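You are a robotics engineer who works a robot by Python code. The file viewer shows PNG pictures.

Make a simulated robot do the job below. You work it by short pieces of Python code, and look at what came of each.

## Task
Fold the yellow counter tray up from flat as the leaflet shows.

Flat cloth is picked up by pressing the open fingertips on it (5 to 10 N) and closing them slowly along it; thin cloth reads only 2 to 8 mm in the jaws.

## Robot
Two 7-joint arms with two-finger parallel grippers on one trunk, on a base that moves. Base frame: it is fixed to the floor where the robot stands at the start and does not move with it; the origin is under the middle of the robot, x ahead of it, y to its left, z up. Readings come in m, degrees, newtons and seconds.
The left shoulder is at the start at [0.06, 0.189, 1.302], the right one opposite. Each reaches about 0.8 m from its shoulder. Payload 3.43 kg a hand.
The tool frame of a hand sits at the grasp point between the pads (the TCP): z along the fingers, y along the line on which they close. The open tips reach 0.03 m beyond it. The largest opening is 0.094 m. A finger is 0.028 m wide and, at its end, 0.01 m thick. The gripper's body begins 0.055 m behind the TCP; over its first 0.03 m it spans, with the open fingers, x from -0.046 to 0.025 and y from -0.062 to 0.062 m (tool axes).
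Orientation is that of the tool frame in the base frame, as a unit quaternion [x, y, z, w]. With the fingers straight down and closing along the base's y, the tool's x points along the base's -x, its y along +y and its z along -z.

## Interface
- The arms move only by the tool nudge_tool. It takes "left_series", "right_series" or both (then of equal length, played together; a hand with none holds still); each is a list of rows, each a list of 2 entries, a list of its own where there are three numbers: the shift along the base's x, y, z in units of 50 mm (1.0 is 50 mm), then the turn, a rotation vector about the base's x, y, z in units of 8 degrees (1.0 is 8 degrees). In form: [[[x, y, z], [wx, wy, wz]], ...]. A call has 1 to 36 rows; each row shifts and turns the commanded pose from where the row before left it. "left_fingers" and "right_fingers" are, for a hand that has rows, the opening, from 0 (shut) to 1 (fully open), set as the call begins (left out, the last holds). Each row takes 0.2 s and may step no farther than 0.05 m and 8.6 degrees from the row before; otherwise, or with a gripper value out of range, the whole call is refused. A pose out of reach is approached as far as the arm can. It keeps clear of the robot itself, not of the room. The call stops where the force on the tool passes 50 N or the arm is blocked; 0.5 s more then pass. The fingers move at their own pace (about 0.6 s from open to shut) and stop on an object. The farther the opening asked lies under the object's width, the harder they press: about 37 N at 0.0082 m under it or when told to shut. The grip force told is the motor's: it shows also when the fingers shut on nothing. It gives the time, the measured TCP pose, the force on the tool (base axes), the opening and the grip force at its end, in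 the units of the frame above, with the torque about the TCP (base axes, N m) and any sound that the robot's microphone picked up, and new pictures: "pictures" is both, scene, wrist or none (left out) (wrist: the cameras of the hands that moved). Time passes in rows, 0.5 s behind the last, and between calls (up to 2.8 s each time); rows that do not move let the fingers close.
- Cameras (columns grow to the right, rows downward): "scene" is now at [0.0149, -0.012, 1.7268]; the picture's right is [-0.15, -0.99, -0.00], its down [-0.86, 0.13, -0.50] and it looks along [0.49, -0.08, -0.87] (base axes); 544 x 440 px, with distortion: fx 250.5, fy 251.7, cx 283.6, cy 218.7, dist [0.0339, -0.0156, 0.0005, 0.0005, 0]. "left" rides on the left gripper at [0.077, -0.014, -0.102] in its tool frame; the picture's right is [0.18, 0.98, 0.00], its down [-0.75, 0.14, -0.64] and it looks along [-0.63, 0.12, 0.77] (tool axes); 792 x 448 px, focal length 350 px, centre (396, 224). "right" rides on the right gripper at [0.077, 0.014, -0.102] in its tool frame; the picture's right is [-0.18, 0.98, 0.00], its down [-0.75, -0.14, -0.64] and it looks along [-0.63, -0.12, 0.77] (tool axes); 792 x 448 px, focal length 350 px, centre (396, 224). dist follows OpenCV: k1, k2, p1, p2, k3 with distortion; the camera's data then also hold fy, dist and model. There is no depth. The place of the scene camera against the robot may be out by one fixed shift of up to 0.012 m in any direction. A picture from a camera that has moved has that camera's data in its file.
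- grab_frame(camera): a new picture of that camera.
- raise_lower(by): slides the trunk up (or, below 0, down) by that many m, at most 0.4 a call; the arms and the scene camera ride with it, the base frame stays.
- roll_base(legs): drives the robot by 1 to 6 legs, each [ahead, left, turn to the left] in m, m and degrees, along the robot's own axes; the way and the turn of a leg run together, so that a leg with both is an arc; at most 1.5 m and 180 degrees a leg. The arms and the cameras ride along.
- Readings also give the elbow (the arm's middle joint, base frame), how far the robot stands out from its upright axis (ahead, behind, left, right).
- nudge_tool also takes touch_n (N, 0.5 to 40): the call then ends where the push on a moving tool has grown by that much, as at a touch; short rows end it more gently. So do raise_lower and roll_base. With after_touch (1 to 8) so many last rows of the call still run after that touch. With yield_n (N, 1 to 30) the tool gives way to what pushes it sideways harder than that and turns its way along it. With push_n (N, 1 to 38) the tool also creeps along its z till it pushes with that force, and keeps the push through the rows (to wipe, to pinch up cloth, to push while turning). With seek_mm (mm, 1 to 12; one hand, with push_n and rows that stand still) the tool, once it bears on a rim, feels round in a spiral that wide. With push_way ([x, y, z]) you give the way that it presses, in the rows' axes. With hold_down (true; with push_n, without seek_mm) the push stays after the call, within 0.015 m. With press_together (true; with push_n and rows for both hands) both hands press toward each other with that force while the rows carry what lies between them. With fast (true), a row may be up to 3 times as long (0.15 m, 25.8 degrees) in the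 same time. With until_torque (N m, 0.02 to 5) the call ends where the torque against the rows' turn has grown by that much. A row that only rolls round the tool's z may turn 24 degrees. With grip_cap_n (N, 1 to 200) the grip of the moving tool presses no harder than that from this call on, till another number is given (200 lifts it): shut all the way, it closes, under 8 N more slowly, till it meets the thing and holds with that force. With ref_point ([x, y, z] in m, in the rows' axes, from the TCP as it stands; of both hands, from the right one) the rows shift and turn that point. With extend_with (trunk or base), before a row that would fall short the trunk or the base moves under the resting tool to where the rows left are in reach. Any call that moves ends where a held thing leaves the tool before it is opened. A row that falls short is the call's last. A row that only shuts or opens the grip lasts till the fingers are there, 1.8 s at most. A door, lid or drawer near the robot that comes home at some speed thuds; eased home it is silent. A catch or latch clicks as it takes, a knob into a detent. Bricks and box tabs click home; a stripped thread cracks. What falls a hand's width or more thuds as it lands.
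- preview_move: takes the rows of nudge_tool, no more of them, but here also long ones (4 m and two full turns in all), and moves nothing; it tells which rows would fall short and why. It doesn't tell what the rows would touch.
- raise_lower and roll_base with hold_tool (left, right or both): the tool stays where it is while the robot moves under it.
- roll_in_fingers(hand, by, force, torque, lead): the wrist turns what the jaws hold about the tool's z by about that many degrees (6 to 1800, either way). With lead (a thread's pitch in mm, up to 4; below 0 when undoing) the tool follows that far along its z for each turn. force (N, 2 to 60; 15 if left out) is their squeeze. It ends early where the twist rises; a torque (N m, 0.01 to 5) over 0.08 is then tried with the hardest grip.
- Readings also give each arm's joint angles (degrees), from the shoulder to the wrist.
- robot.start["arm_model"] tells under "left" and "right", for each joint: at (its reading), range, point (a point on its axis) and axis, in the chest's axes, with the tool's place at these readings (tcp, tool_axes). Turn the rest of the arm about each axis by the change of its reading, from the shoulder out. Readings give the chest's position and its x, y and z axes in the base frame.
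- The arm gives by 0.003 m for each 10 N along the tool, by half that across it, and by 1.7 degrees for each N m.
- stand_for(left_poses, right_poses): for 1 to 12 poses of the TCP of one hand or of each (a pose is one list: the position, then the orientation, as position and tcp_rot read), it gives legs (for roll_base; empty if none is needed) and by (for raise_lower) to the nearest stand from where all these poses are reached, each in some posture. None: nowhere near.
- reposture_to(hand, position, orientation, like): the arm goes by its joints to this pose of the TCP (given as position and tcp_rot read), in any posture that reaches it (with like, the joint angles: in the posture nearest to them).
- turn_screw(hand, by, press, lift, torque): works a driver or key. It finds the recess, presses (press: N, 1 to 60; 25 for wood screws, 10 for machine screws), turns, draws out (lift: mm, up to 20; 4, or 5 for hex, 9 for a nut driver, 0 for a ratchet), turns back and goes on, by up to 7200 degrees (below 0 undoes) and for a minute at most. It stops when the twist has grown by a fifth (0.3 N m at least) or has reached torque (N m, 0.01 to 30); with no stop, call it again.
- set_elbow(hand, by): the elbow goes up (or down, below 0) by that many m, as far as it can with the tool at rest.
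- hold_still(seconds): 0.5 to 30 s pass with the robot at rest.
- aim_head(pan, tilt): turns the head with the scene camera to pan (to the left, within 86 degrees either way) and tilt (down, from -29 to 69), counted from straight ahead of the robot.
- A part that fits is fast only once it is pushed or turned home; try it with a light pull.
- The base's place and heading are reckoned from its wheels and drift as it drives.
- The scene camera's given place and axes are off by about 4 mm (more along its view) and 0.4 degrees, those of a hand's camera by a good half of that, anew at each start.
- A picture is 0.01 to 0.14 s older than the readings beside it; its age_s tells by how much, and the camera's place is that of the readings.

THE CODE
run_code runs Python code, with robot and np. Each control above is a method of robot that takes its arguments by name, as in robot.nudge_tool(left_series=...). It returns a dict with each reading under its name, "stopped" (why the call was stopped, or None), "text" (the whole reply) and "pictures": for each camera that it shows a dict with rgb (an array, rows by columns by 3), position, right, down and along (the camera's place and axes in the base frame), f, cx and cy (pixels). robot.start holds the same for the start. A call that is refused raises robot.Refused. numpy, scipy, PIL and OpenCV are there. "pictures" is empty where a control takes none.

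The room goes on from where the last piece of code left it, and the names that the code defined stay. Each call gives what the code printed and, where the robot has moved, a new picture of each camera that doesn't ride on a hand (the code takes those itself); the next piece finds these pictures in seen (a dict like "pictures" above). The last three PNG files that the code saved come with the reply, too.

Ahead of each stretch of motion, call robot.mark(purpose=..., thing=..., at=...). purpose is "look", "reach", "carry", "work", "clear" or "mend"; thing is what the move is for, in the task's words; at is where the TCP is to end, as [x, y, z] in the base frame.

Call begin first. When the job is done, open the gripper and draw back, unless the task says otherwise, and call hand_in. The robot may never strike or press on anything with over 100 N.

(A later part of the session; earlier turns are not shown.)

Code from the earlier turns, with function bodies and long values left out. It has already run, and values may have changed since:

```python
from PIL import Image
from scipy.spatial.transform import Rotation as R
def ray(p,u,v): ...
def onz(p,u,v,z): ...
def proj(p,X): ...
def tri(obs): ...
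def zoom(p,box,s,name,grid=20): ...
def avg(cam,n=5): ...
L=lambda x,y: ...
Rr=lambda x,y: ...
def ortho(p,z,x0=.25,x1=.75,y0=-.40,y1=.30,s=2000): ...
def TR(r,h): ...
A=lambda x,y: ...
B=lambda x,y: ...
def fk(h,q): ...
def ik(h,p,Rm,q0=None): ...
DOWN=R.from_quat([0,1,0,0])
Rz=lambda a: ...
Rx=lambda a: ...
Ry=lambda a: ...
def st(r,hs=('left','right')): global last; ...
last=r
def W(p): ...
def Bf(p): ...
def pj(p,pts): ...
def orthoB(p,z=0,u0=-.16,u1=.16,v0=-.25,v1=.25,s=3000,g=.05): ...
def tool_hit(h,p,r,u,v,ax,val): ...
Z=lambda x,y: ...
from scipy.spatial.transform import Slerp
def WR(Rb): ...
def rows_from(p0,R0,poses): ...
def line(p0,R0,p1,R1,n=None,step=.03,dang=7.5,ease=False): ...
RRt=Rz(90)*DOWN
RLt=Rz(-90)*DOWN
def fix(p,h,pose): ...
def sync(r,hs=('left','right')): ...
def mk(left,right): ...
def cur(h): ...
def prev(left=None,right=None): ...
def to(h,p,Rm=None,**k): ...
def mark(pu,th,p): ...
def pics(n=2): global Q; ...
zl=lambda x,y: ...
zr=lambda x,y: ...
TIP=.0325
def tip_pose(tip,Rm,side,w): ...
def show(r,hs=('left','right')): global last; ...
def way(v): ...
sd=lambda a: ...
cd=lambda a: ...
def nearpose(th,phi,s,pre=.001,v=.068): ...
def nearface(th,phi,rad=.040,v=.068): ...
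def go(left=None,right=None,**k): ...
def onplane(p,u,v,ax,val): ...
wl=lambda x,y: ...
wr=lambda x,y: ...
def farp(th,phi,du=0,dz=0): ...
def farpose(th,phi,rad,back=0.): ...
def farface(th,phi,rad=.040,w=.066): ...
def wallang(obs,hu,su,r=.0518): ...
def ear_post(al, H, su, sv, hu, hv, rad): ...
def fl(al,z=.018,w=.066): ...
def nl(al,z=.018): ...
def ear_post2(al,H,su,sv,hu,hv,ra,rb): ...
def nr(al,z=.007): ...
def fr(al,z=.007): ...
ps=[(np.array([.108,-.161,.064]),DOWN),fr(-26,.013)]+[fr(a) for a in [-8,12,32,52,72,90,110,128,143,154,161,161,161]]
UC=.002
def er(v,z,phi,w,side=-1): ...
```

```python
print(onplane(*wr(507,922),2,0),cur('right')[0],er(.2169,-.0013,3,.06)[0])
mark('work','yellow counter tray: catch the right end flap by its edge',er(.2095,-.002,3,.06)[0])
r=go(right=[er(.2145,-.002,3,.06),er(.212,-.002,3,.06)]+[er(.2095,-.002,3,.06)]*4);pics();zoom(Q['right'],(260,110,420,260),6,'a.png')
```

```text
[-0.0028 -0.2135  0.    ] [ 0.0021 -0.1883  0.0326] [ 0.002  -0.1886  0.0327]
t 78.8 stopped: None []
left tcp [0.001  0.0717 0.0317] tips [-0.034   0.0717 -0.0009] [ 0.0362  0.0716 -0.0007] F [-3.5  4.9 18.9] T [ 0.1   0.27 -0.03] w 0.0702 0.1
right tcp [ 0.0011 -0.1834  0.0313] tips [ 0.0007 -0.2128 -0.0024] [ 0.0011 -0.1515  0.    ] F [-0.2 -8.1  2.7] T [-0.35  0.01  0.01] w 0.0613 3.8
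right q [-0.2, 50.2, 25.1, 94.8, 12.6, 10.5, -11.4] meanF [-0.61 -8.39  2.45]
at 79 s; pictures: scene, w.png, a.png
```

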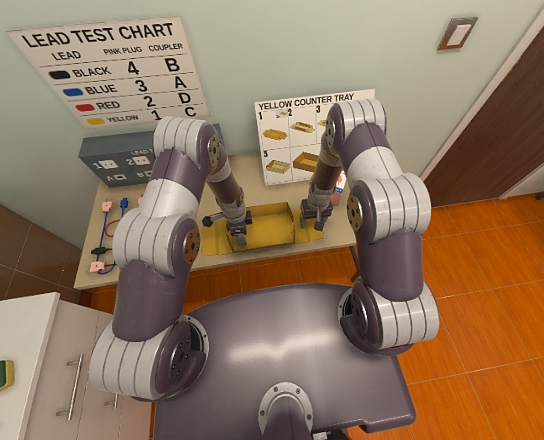

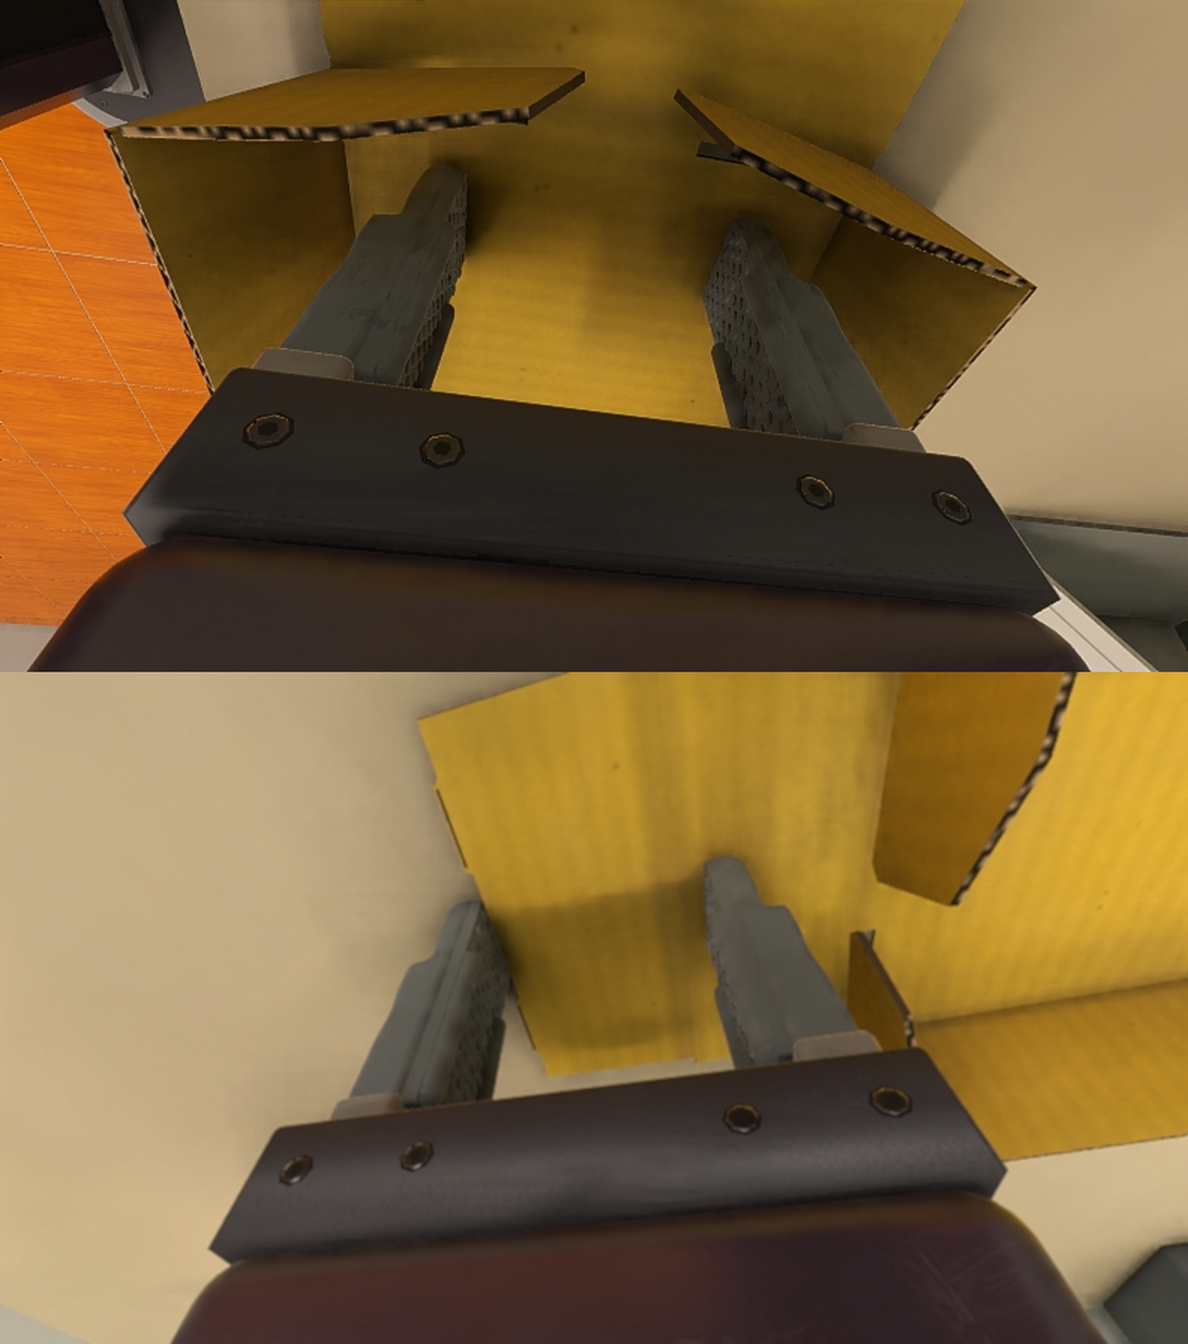

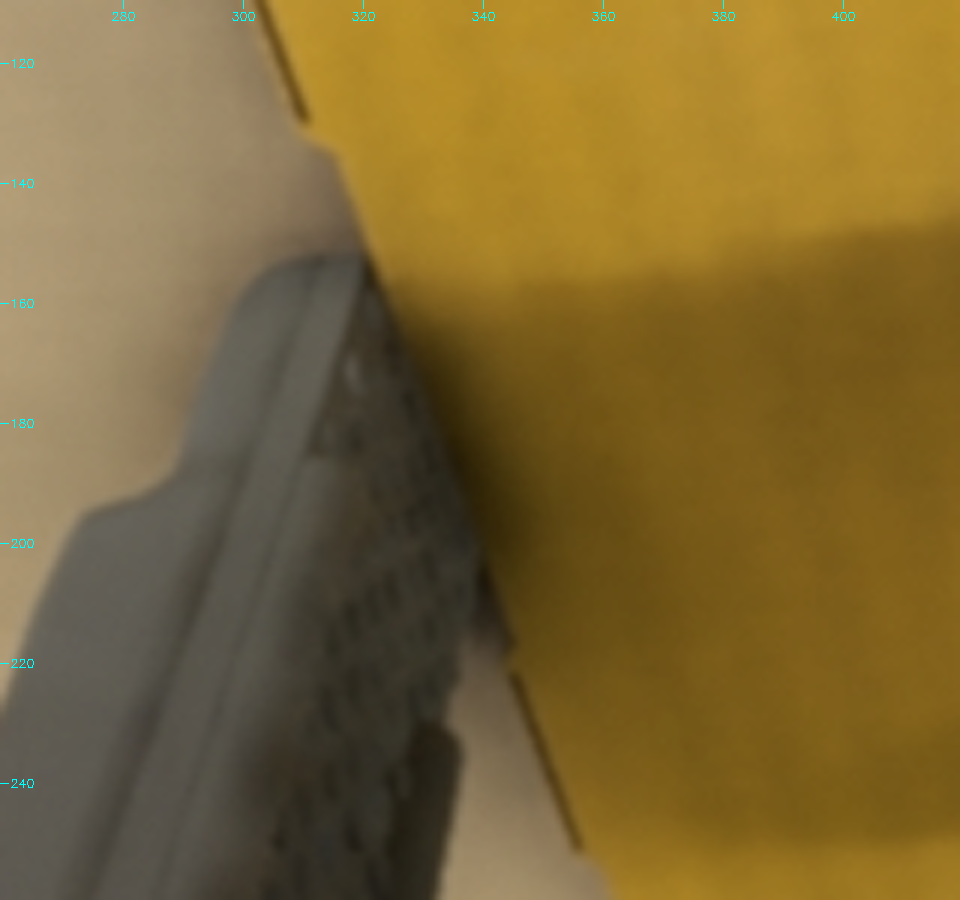

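```python
def arc(th,pre=.0033): return .2128-pre-.051*(1-cd(th)),-.002+.051*sd(th)
ps=[er(*arc(t),f,.06) for t,f in [(8,5),(17,10),(26,15),(35,20),(42,23)]]+[er(.190,.034,25,.06),er(.184,.035,25,.06)]
mark('work','yellow counter tray: raise the right end wall',ps[-1][0])
r=go(right=ps);pics();zoom(Q['right'],(260,110,420,260),6,'a.png')
```

```text
t 80.5 stopped: None []
left tcp [0.0012 0.0718 0.0317] tips [-0.0338  0.0718 -0.001 ] [ 0.0364  0.0717 -0.0006] F [-4.   2.9 18.7] T [ 0.05  0.29 -0.04] w 0.0702 0.0
right tcp [ 0.0024 -0.1704  0.076 ] tips [ 0.002  -0.1838  0.0338] [ 0.0023 -0.1293  0.0595] F [1.1 0.9 0.2] T [-0.01 -0.    0.03] w 0.0602 0.1
right q [10.1, 38.0, 40.2, 85.1, 51.1, 32.4, -56.9] meanF None
at 81 s; pictures: scene, w.png, a.png
```

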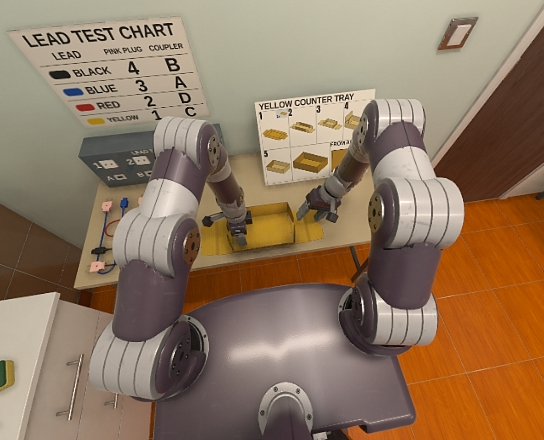

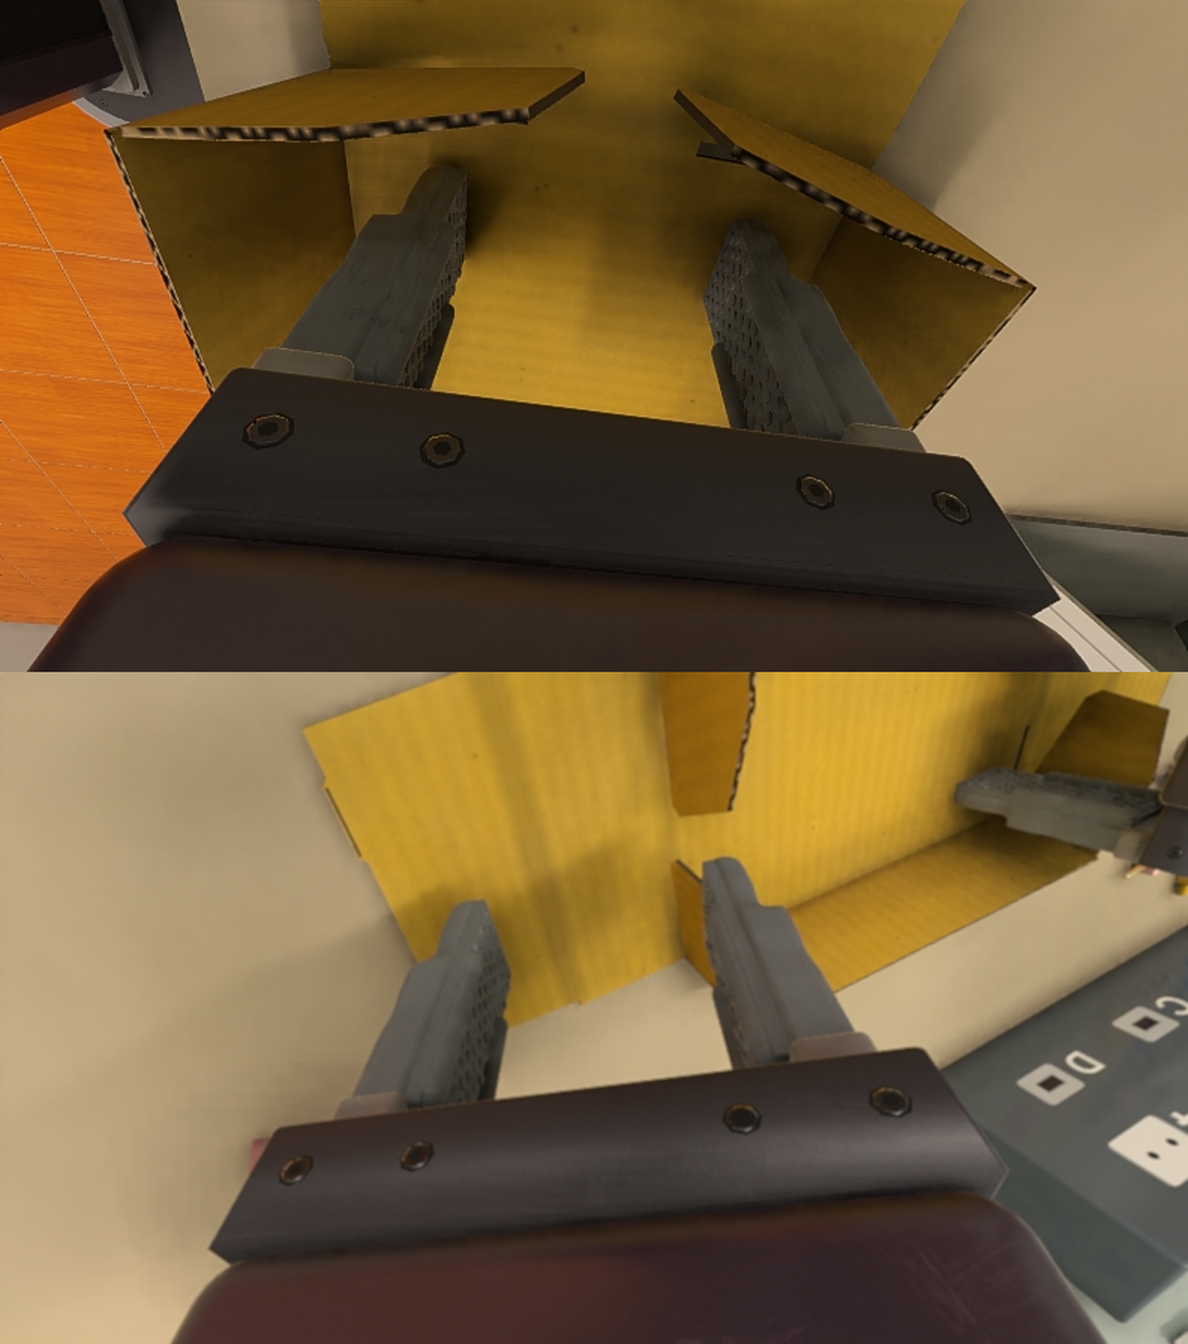

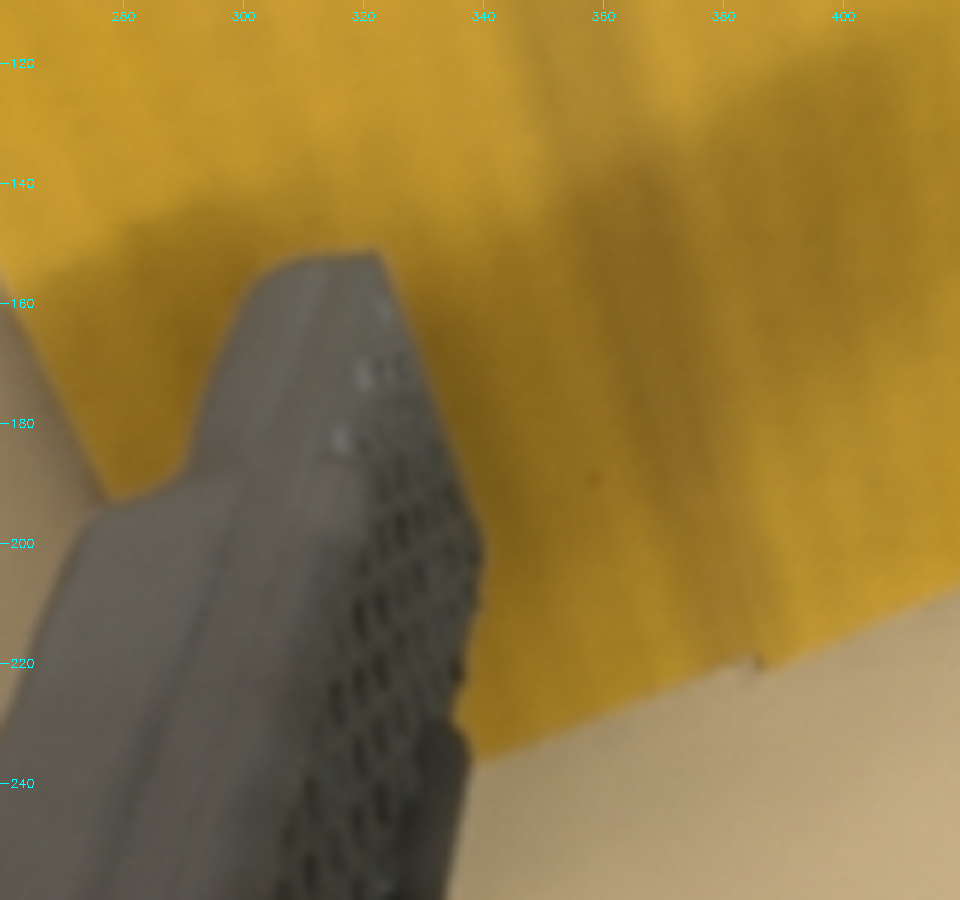

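```python
for z in [0,.002,.004]: print(z,onplane(*wr(303,730),2,z),onplane(*wr(510,1025),2,z),onplane(*wr(581,1004),2,z),onplane(*wr(686,958),2,z))
Image.fromarray(orthoB(Q['right'],0,-.09,.09,-.25,-.07,6000,.01)).save('b.png')
```

```text
0 [-0.0583 -0.2108  0.    ] [ 0.061  -0.1883  0.    ] [ 0.0664 -0.1562  0.    ] [ 0.0671 -0.1021  0.    ]
0.002 [-0.0585 -0.2107  0.002 ] [ 0.0595 -0.1884  0.002 ] [ 0.0648 -0.1568  0.002 ] [ 0.0655 -0.1032  0.002 ]
0.004 [-0.0586 -0.2106  0.004 ] [ 0.0579 -0.1886  0.004 ] [ 0.0632 -0.1573  0.004 ] [ 0.0639 -0.1044  0.004 ]
at 81 s; pictures: b.png
```

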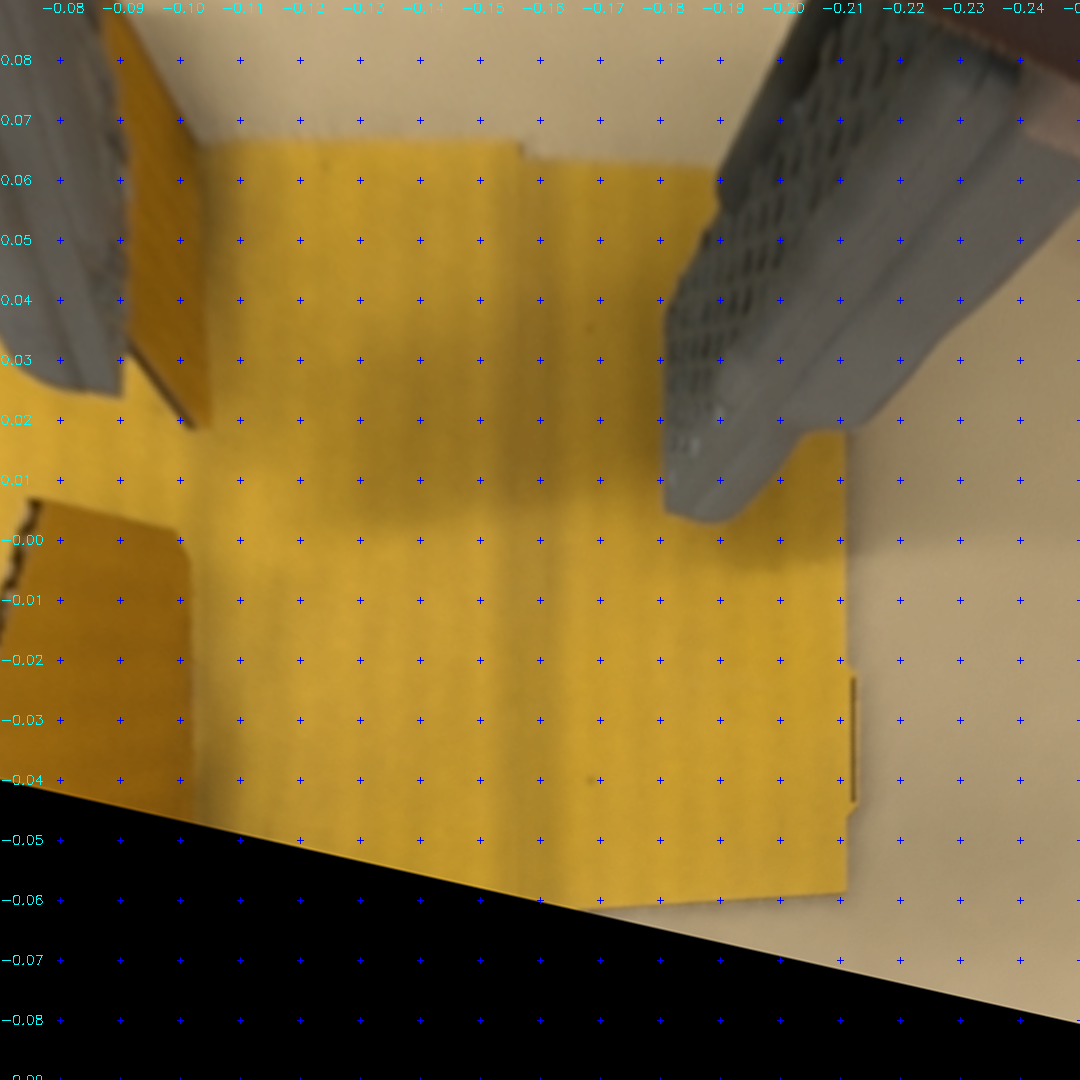

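```python
print(onplane(*wl(350,190),2,0),onplane(*wl(112,132),1,.103),onplane(*wl(822,265),2,0),onplane(*wl(1033,288),1,.103))
sync(last,('left',));UC=-.001
UW=-.0643
pl=[(np.array(p),RLt) for p in [(.001,.070,.06),(-.004,.066,.09),(-.02,.061,.105),(-.045,.057,.107),(-.064,.055,.102),(-.067,.055,.088)]]
pr=[er(.192,.032,25,.06),er(.205,.027,25,.06),er(.215,.019,25,.06),er(.221,.011,25,.06),er(.222,.006,25,.06),er(.222,.005,25,.06)]
mark('mend','yellow counter tray: grip the near long wall to tip the end flap off the table',[UW,.055,.052])
r=go(left=pl,right=pr,lw=.05);pics()
```

```text
[-0.0636  0.074   0.    ] [-0.0786  0.103   0.0483] [0.0675 0.0748 0.    ] [0.0781 0.103  0.0486]
resync left 0.0062
t 82.9 stopped: None []
left tcp [-0.0686  0.0565  0.0822] tips [-0.0935  0.0565  0.0496] [-0.0433  0.0564  0.0498] F [0.7 0.8 0. ] T [0.   0.   0.03] w 0.0502 0.1
right tcp [-0.0019 -0.2091  0.0455] tips [-0.0025 -0.2224  0.0033] [-0.002  -0.168   0.0289] F [ 0.3  0.3 -0.2] T [0.02 0.03 0.02] w 0.0602 0.2
left q [-23.6, 46.5, 10.1, 119.4, -1.1, 3.8, -65.8] meanF None
right q [16.0, 43.6, 40.8, 80.4, 49.1, 32.7, -61.2] meanF None
at 83 s; pictures: scene, w.png
```

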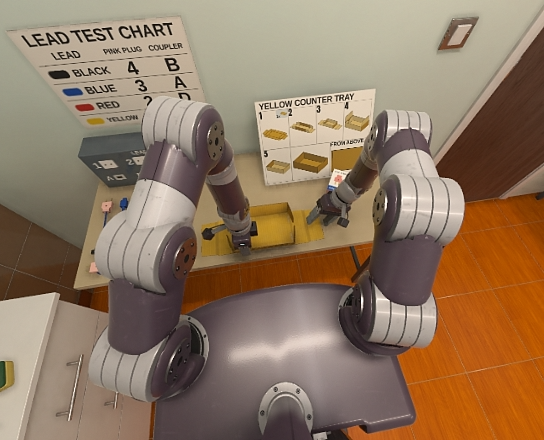

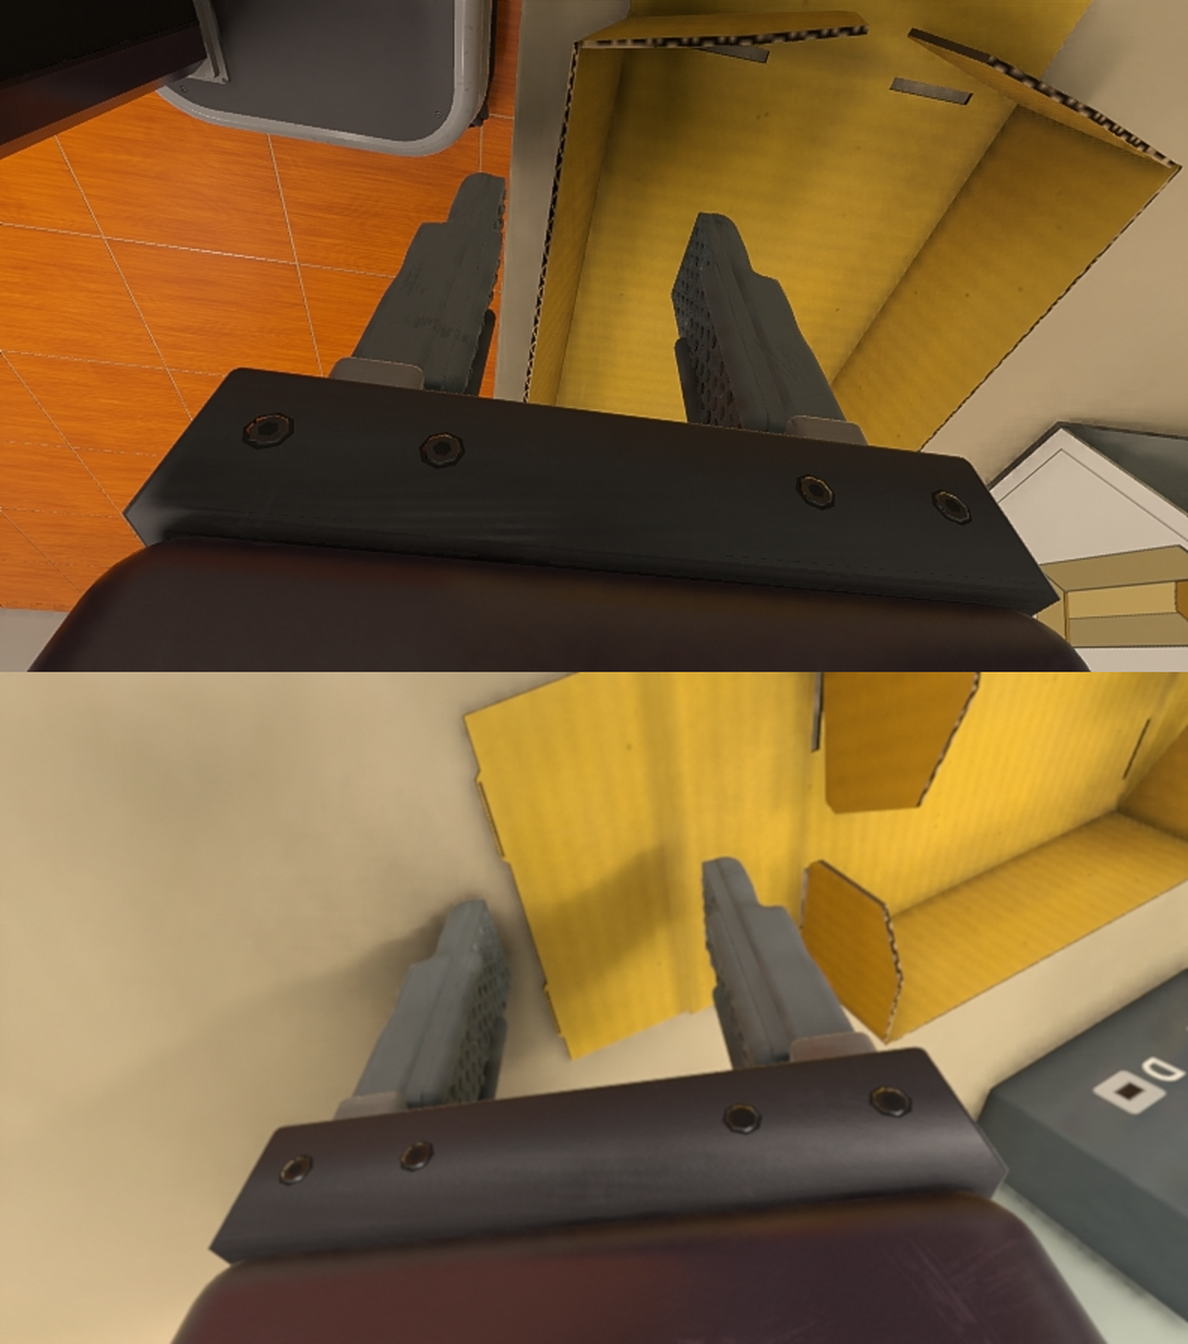

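```python
print(onplane(*wl(612,120),2,0),onplane(*wl(562,380),2,0),onplane(*wl(930,91),2,0),onplane(*wr(465,715),2,0),onplane(*wr(572,1058),2,0))
r=go(left=to('left',[UW,.056,.0505],RLt,n=3))
r=go(left=[cur('left')],lw=0,grip_cap_n=25);pics()
```

```text
[-0.0653  0.0727  0.    ] [-0.0641 -0.0503  0.    ] [0.0333 0.1001 0.    ] [-0.0595 -0.2124  0.    ] [ 0.0598 -0.212   0.    ]
t 84.0 stopped: None []
left tcp [-0.0636  0.055   0.0492] tips [-0.0886  0.055   0.0166] [-0.0384  0.0549  0.0168] F [-0.1  0.2  1.1] T [ 0.04 -0.02  0.03] w 0.0502 0.0
right tcp [-0.0016 -0.209   0.0453] tips [-0.0022 -0.2223  0.0031] [-0.0018 -0.1679  0.0287] F [-0.2  0.5 -0.7] T [0.01 0.   0.02] w 0.0602 0.0
left q [-23.5, 53.9, 11.1, 114.4, -2.1, 0.5, -64.8] meanF None
t 86.4 stopped: None []
left tcp [-0.0631  0.0546  0.0497] tips [-0.0659  0.0546  0.0172] [-0.0602  0.0546  0.0172] F [0.3 0.3 1.5] T [ 0.11 -0.06  0.02] w 0.0057 22.3
right tcp [-0.0017 -0.2089  0.0453] tips [-0.0022 -0.2222  0.0031] [-0.0018 -0.1678  0.0287] F [ 0.   0.2 -0.7] T [0.04 0.01 0.02] w 0.0602 0.0
left q [-23.5, 53.7, 11.3, 114.2, -2.5, 0.7, -64.3] meanF [0.12 0.01 0.64]
at 86 s; pictures: scene, w.png
```

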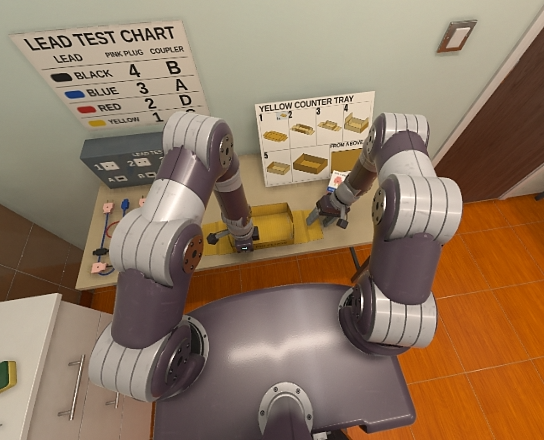

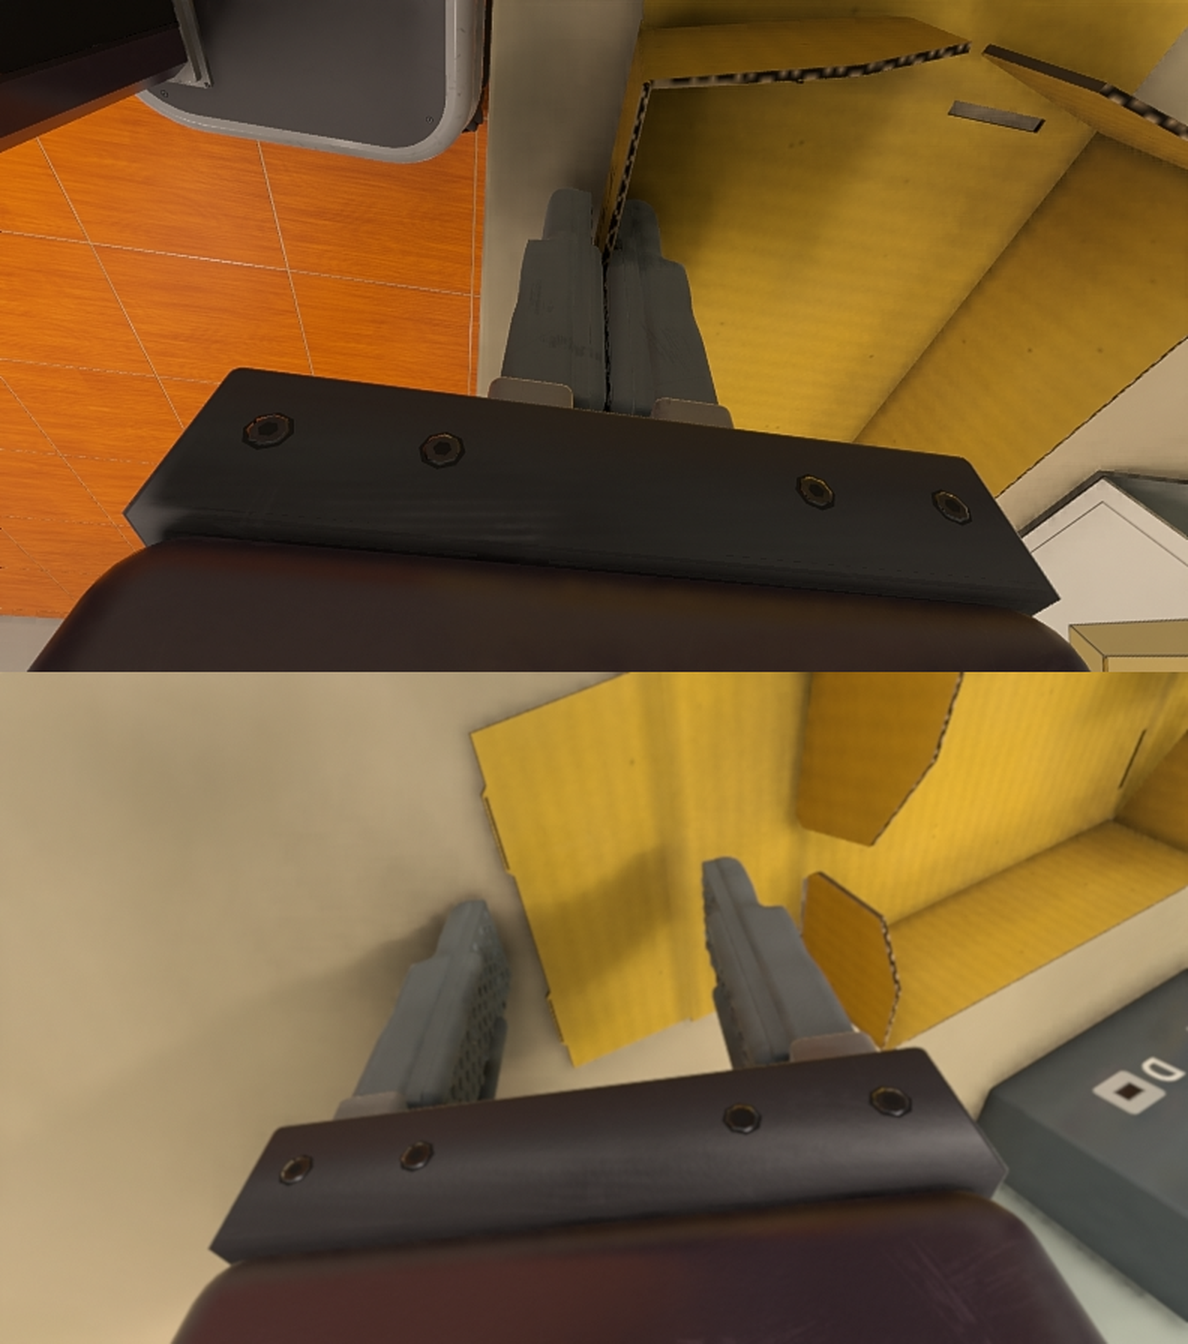

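```python
pL0,RL0=cur('left');piv=np.array([0,.1045,-.0016])
def tipL(a): return piv+Rx(-a).apply(pL0-piv),Rx(-a)*RL0
mark('work','yellow counter tray: tip it to lift the right end flap',tipL(3)[0])
r=go(left=[tipL(1),tipL(2),tipL(3.2)]);pics()
```

```text
t 87.9 stopped: None []
left tcp [-0.0628  0.0587  0.0541] tips [-0.0655  0.0568  0.0216] [-0.0598  0.0568  0.0217] F [ 0.1 -0.2  0.5] T [ 0.01 -0.05 -0.03] w 0.0057 22.3
right tcp [-0.0018 -0.209   0.0454] tips [-0.0024 -0.2224  0.0032] [-0.002  -0.168   0.0288] F [-0.5  0.5  0. ] T [ 0.02 -0.    0.01] w 0.0602 0.1
left q [-21.0, 58.5, 1.0, 121.5, -52.2, -3.8, -17.3] meanF None
at 88 s; pictures: scene, w.png
```

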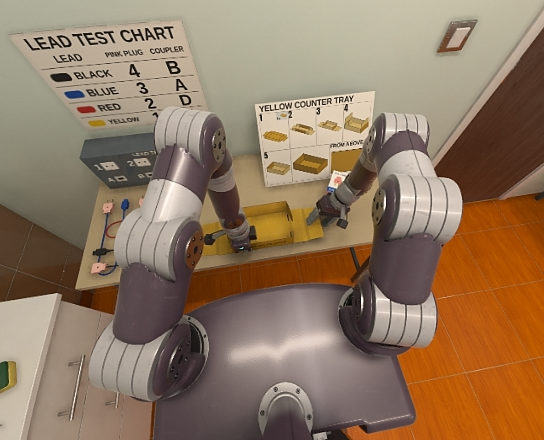

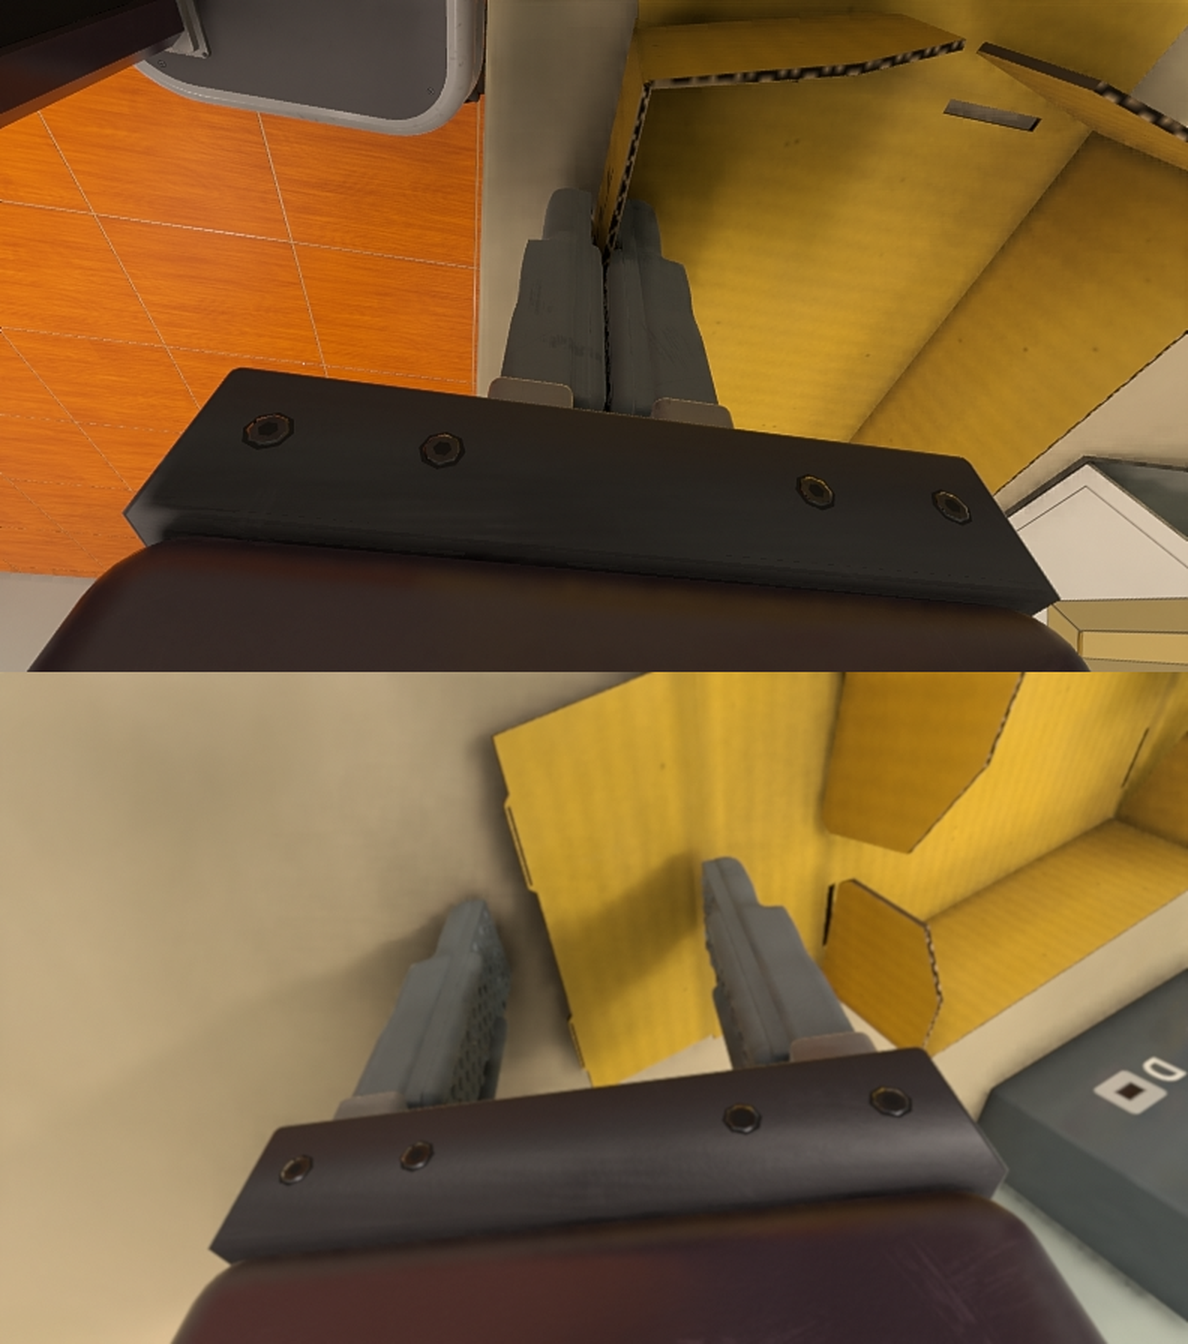

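```python
print(onplane(*wr(471,733),2,0),onplane(*wr(577,1066),2,0))
for z in [.010,.014,.018]: print(z,onplane(*wr(494,736),2,z),onplane(*wr(595,1089),2,z))
```

```text
[-0.0554 -0.2123  0.    ] [ 0.0649 -0.2111  0.    ]
0.01 [-0.055  -0.2093  0.01  ] [ 0.0703 -0.209   0.01  ]
0.014 [-0.0557 -0.2103  0.014 ] [ 0.0659 -0.21    0.014 ]
0.018 [-0.0564 -0.2112  0.018 ] [ 0.0614 -0.211   0.018 ]
at 88 s; pictures: none, as the robot has not moved
```

```python
UC=.003
def pol(rad,a): return .1045+rad*cd(a),rad*sd(a)
pr=[er(v,z,f,.06) for v,z,f in [(.213,.005,26),(.206,.005,27),(.203,.007,28),(.200,.014,28),(.195,.025,28),(.188,.037,27),(.178,.051,25),(*pol(.089,45),24)]]
pl=[tipL(a) for a in [3.2,3.2,3.2,3.2,2.2,1.1,0,0]]
mark('work','yellow counter tray: raise the right end wall',pr[-1][0])
r=go(left=pl,right=pr);pics()
```

```text
t 89.9 stopped: None []
left tcp [-0.0627  0.0564  0.0511] tips [-0.0655  0.0563  0.0186] [-0.0598  0.0563  0.0186] F [-0.9  1.   2.3] T [-0.05 -0.07  0.05] w 0.0057 22.2
right tcp [ 0.0041 -0.1516  0.1033] tips [ 0.0038 -0.1661  0.0614] [ 0.0042 -0.1109  0.0858] F [-0.6  0.6  0. ] T [ 0.04 -0.02  0.02] w 0.0603 0.5
left q [-23.3, 56.7, 5.6, 117.5, -50.2, -0.2, -16.7] meanF None
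right q [6.6, 34.2, 40.0, 87.8, 50.7, 31.3, -53.0] meanF None
at 90 s; pictures: scene, w.png
```

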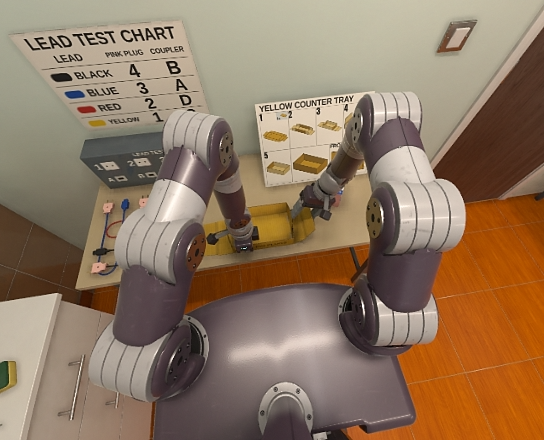

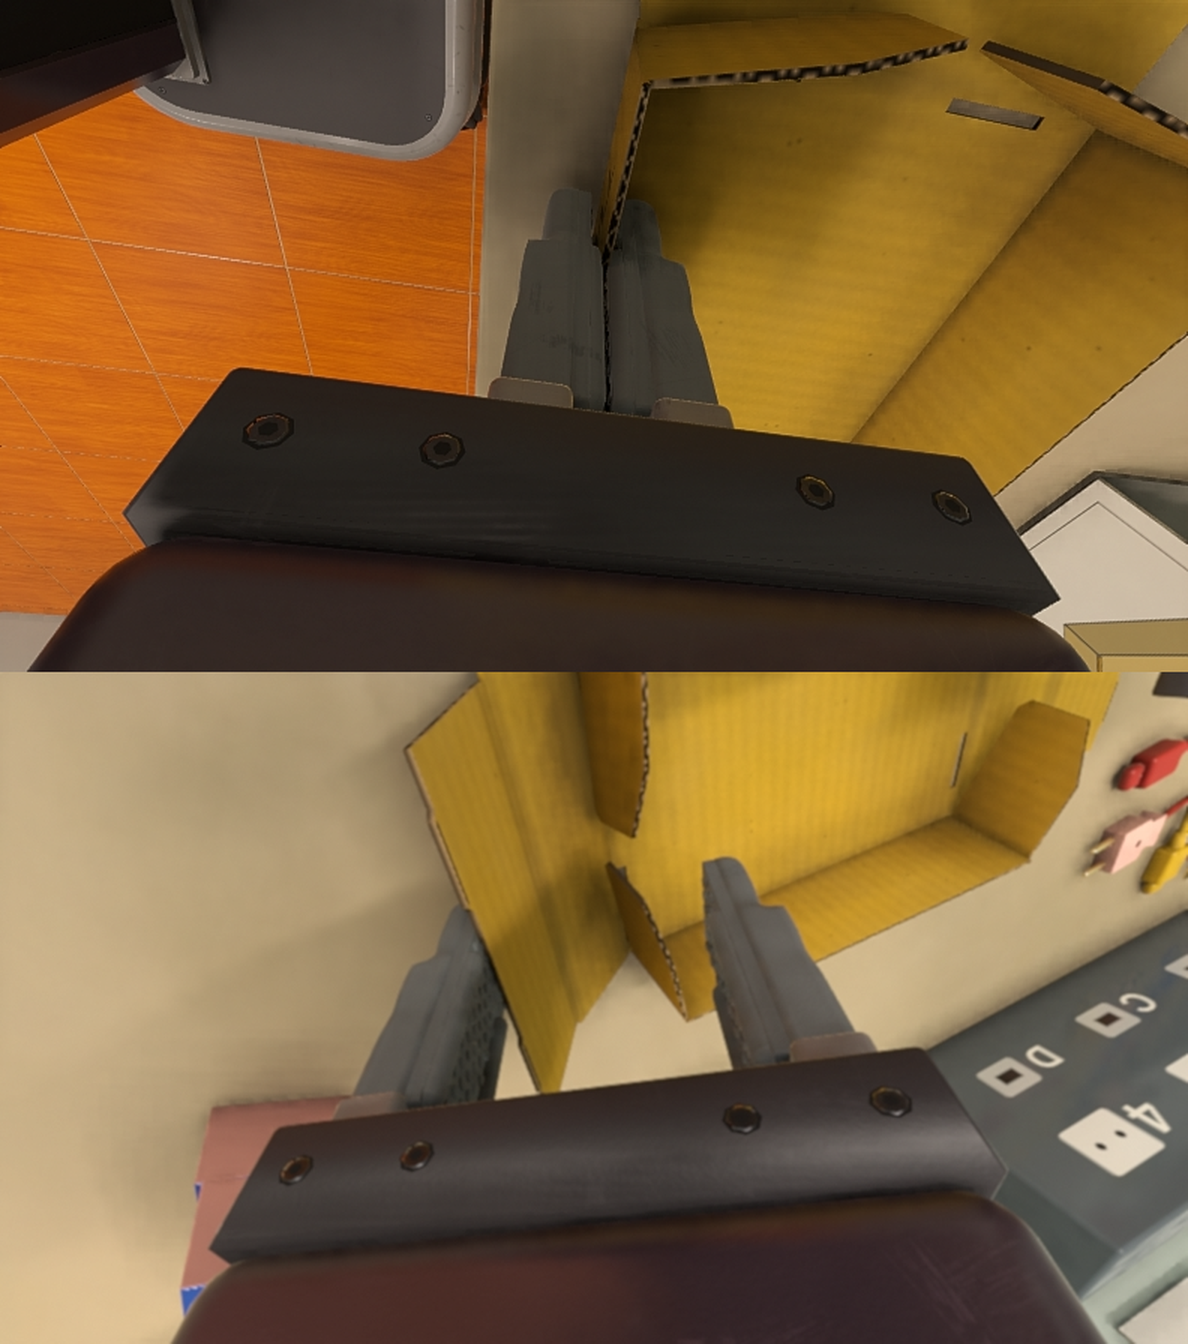

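```python
uc=.0047
print(onplane(*wr(577,1022),0,uc+.0662),onplane(*wr(408,749),0,uc-.060),onplane(*wr(631,948),2,0))
pr=[er(*pol(rad,a),f,.06) for rad,a,f in [(.087,56,23),(.085,68,22),(.0835,80,21),(.082,92,20),(.081,103,20),(.080,112,20),(.080,112,20),(.080,112,20)]]
mark('work','yellow counter tray: raise the right end wall',pr[-1][0])
r=go(right=pr);pics()
```

```text
[ 0.0709 -0.1449  0.0343] [-0.0553 -0.174   0.0914] [ 0.0703 -0.101   0.    ]
t 91.7 stopped: None []
left tcp [-0.063   0.0572  0.0497] tips [-0.0659  0.0571  0.0172] [-0.0602  0.0571  0.0172] F [-1.   2.7  1.9] T [-0.3  -0.03  0.09] w 0.0057 21.6
right tcp [ 0.0017 -0.0565  0.1159] tips [ 0.0012 -0.0737  0.0751] [ 0.0019 -0.017   0.0956] F [ 0.  -1.8  0.8] T [-0.08  0.03 -0.02] w 0.0603 1.1
right q [-10.2, 32.8, 37.0, 90.3, 51.5, 25.4, -37.1] meanF [ 0.35 -2.08  0.71]
at 92 s; pictures: scene, w.png
```

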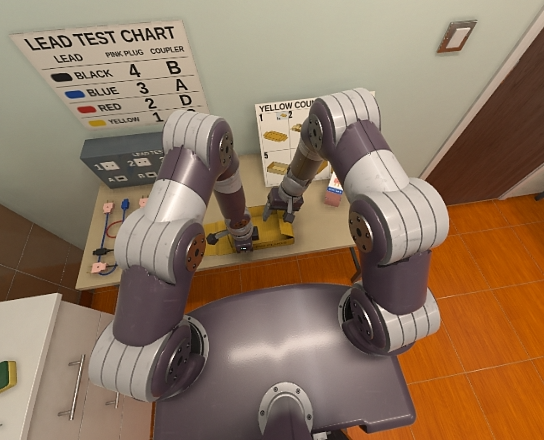

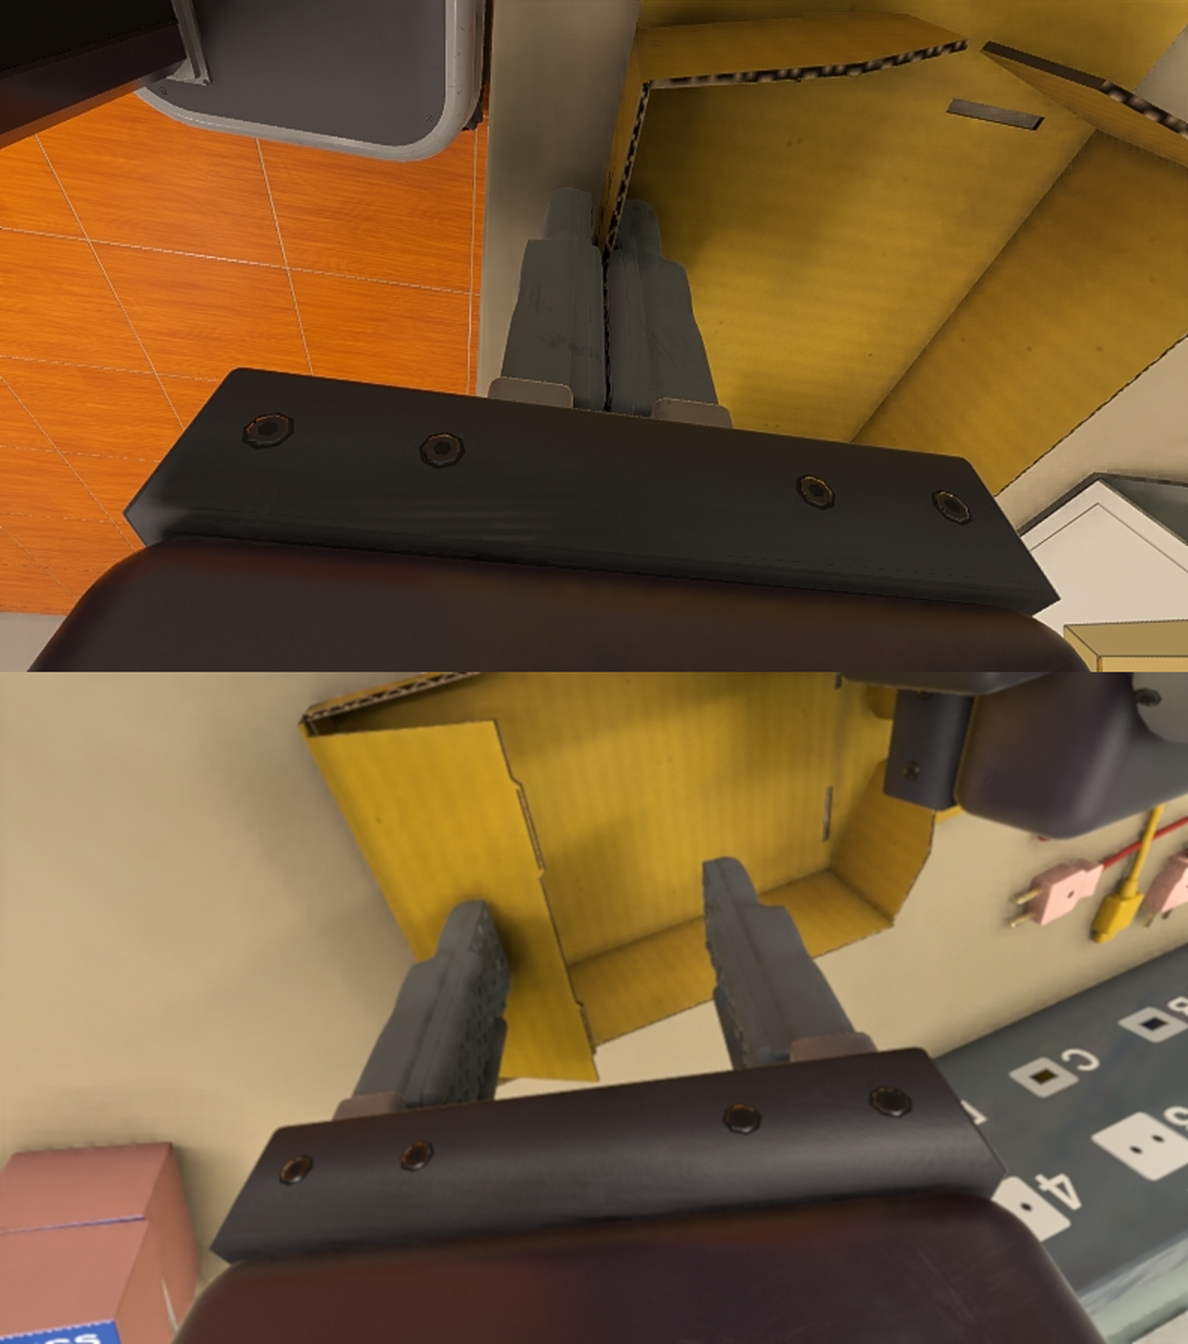

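```python
print(onplane(*wr(300,722),0,uc-.0662),onplane(*wr(495,721),0,uc-.060),onplane(*wr(598,1081),0,uc+.06),onplane(*wr(640,940),2,0))
UF=.0705
pr=[er(*pol(rad,a),f,.06) for rad,a,f in [(.084,100,20),(.090,86,20),(.099,73,19),(.116,68,17),(.132,74,14)]]
pa,Ra=pr[-1];sl=Slerp([0,1],R.concatenate([Ra,RRt]))
from scipy.interpolate import CubicSpline
cs=CubicSpline([0,.35,.7,1],[pa,(.025,-.098,.172),(.060,-.067,.140),(UF+.003,-.06,.09)])
pr+=[(cs(t),sl(t)) for t in np.arange(1,13)/12]
mark('reach','yellow counter tray: far long wall',[UF,-.06,.05])
r=go(right=pr);pics()
```

```text
[-0.0615 -0.1025  0.0491] [-0.0553 -0.0595  0.087 ] [ 0.0647 -0.059   0.0862] [ 0.0713 -0.0048 -0.    ]
t 96.2 stopped: None []
left tcp [-0.0629  0.0569  0.0497] tips [-0.0657  0.0569  0.0172] [-0.06    0.0569  0.0172] F [-0.3 -0.1  1.3] T [ 0.01 -0.02  0.03] w 0.0057 22.2
right tcp [ 0.0739 -0.0603  0.0885] tips [ 0.1041 -0.0607  0.0561] [ 0.0439 -0.0603  0.0559] F [-0.6 -0.4 -0.4] T [0.   0.   0.03] w 0.0602 0.0
right q [-17.0, 49.7, 25.0, 73.8, -0.9, 31.3, -71.6] meanF None
at 96 s; pictures: scene, w.png
```

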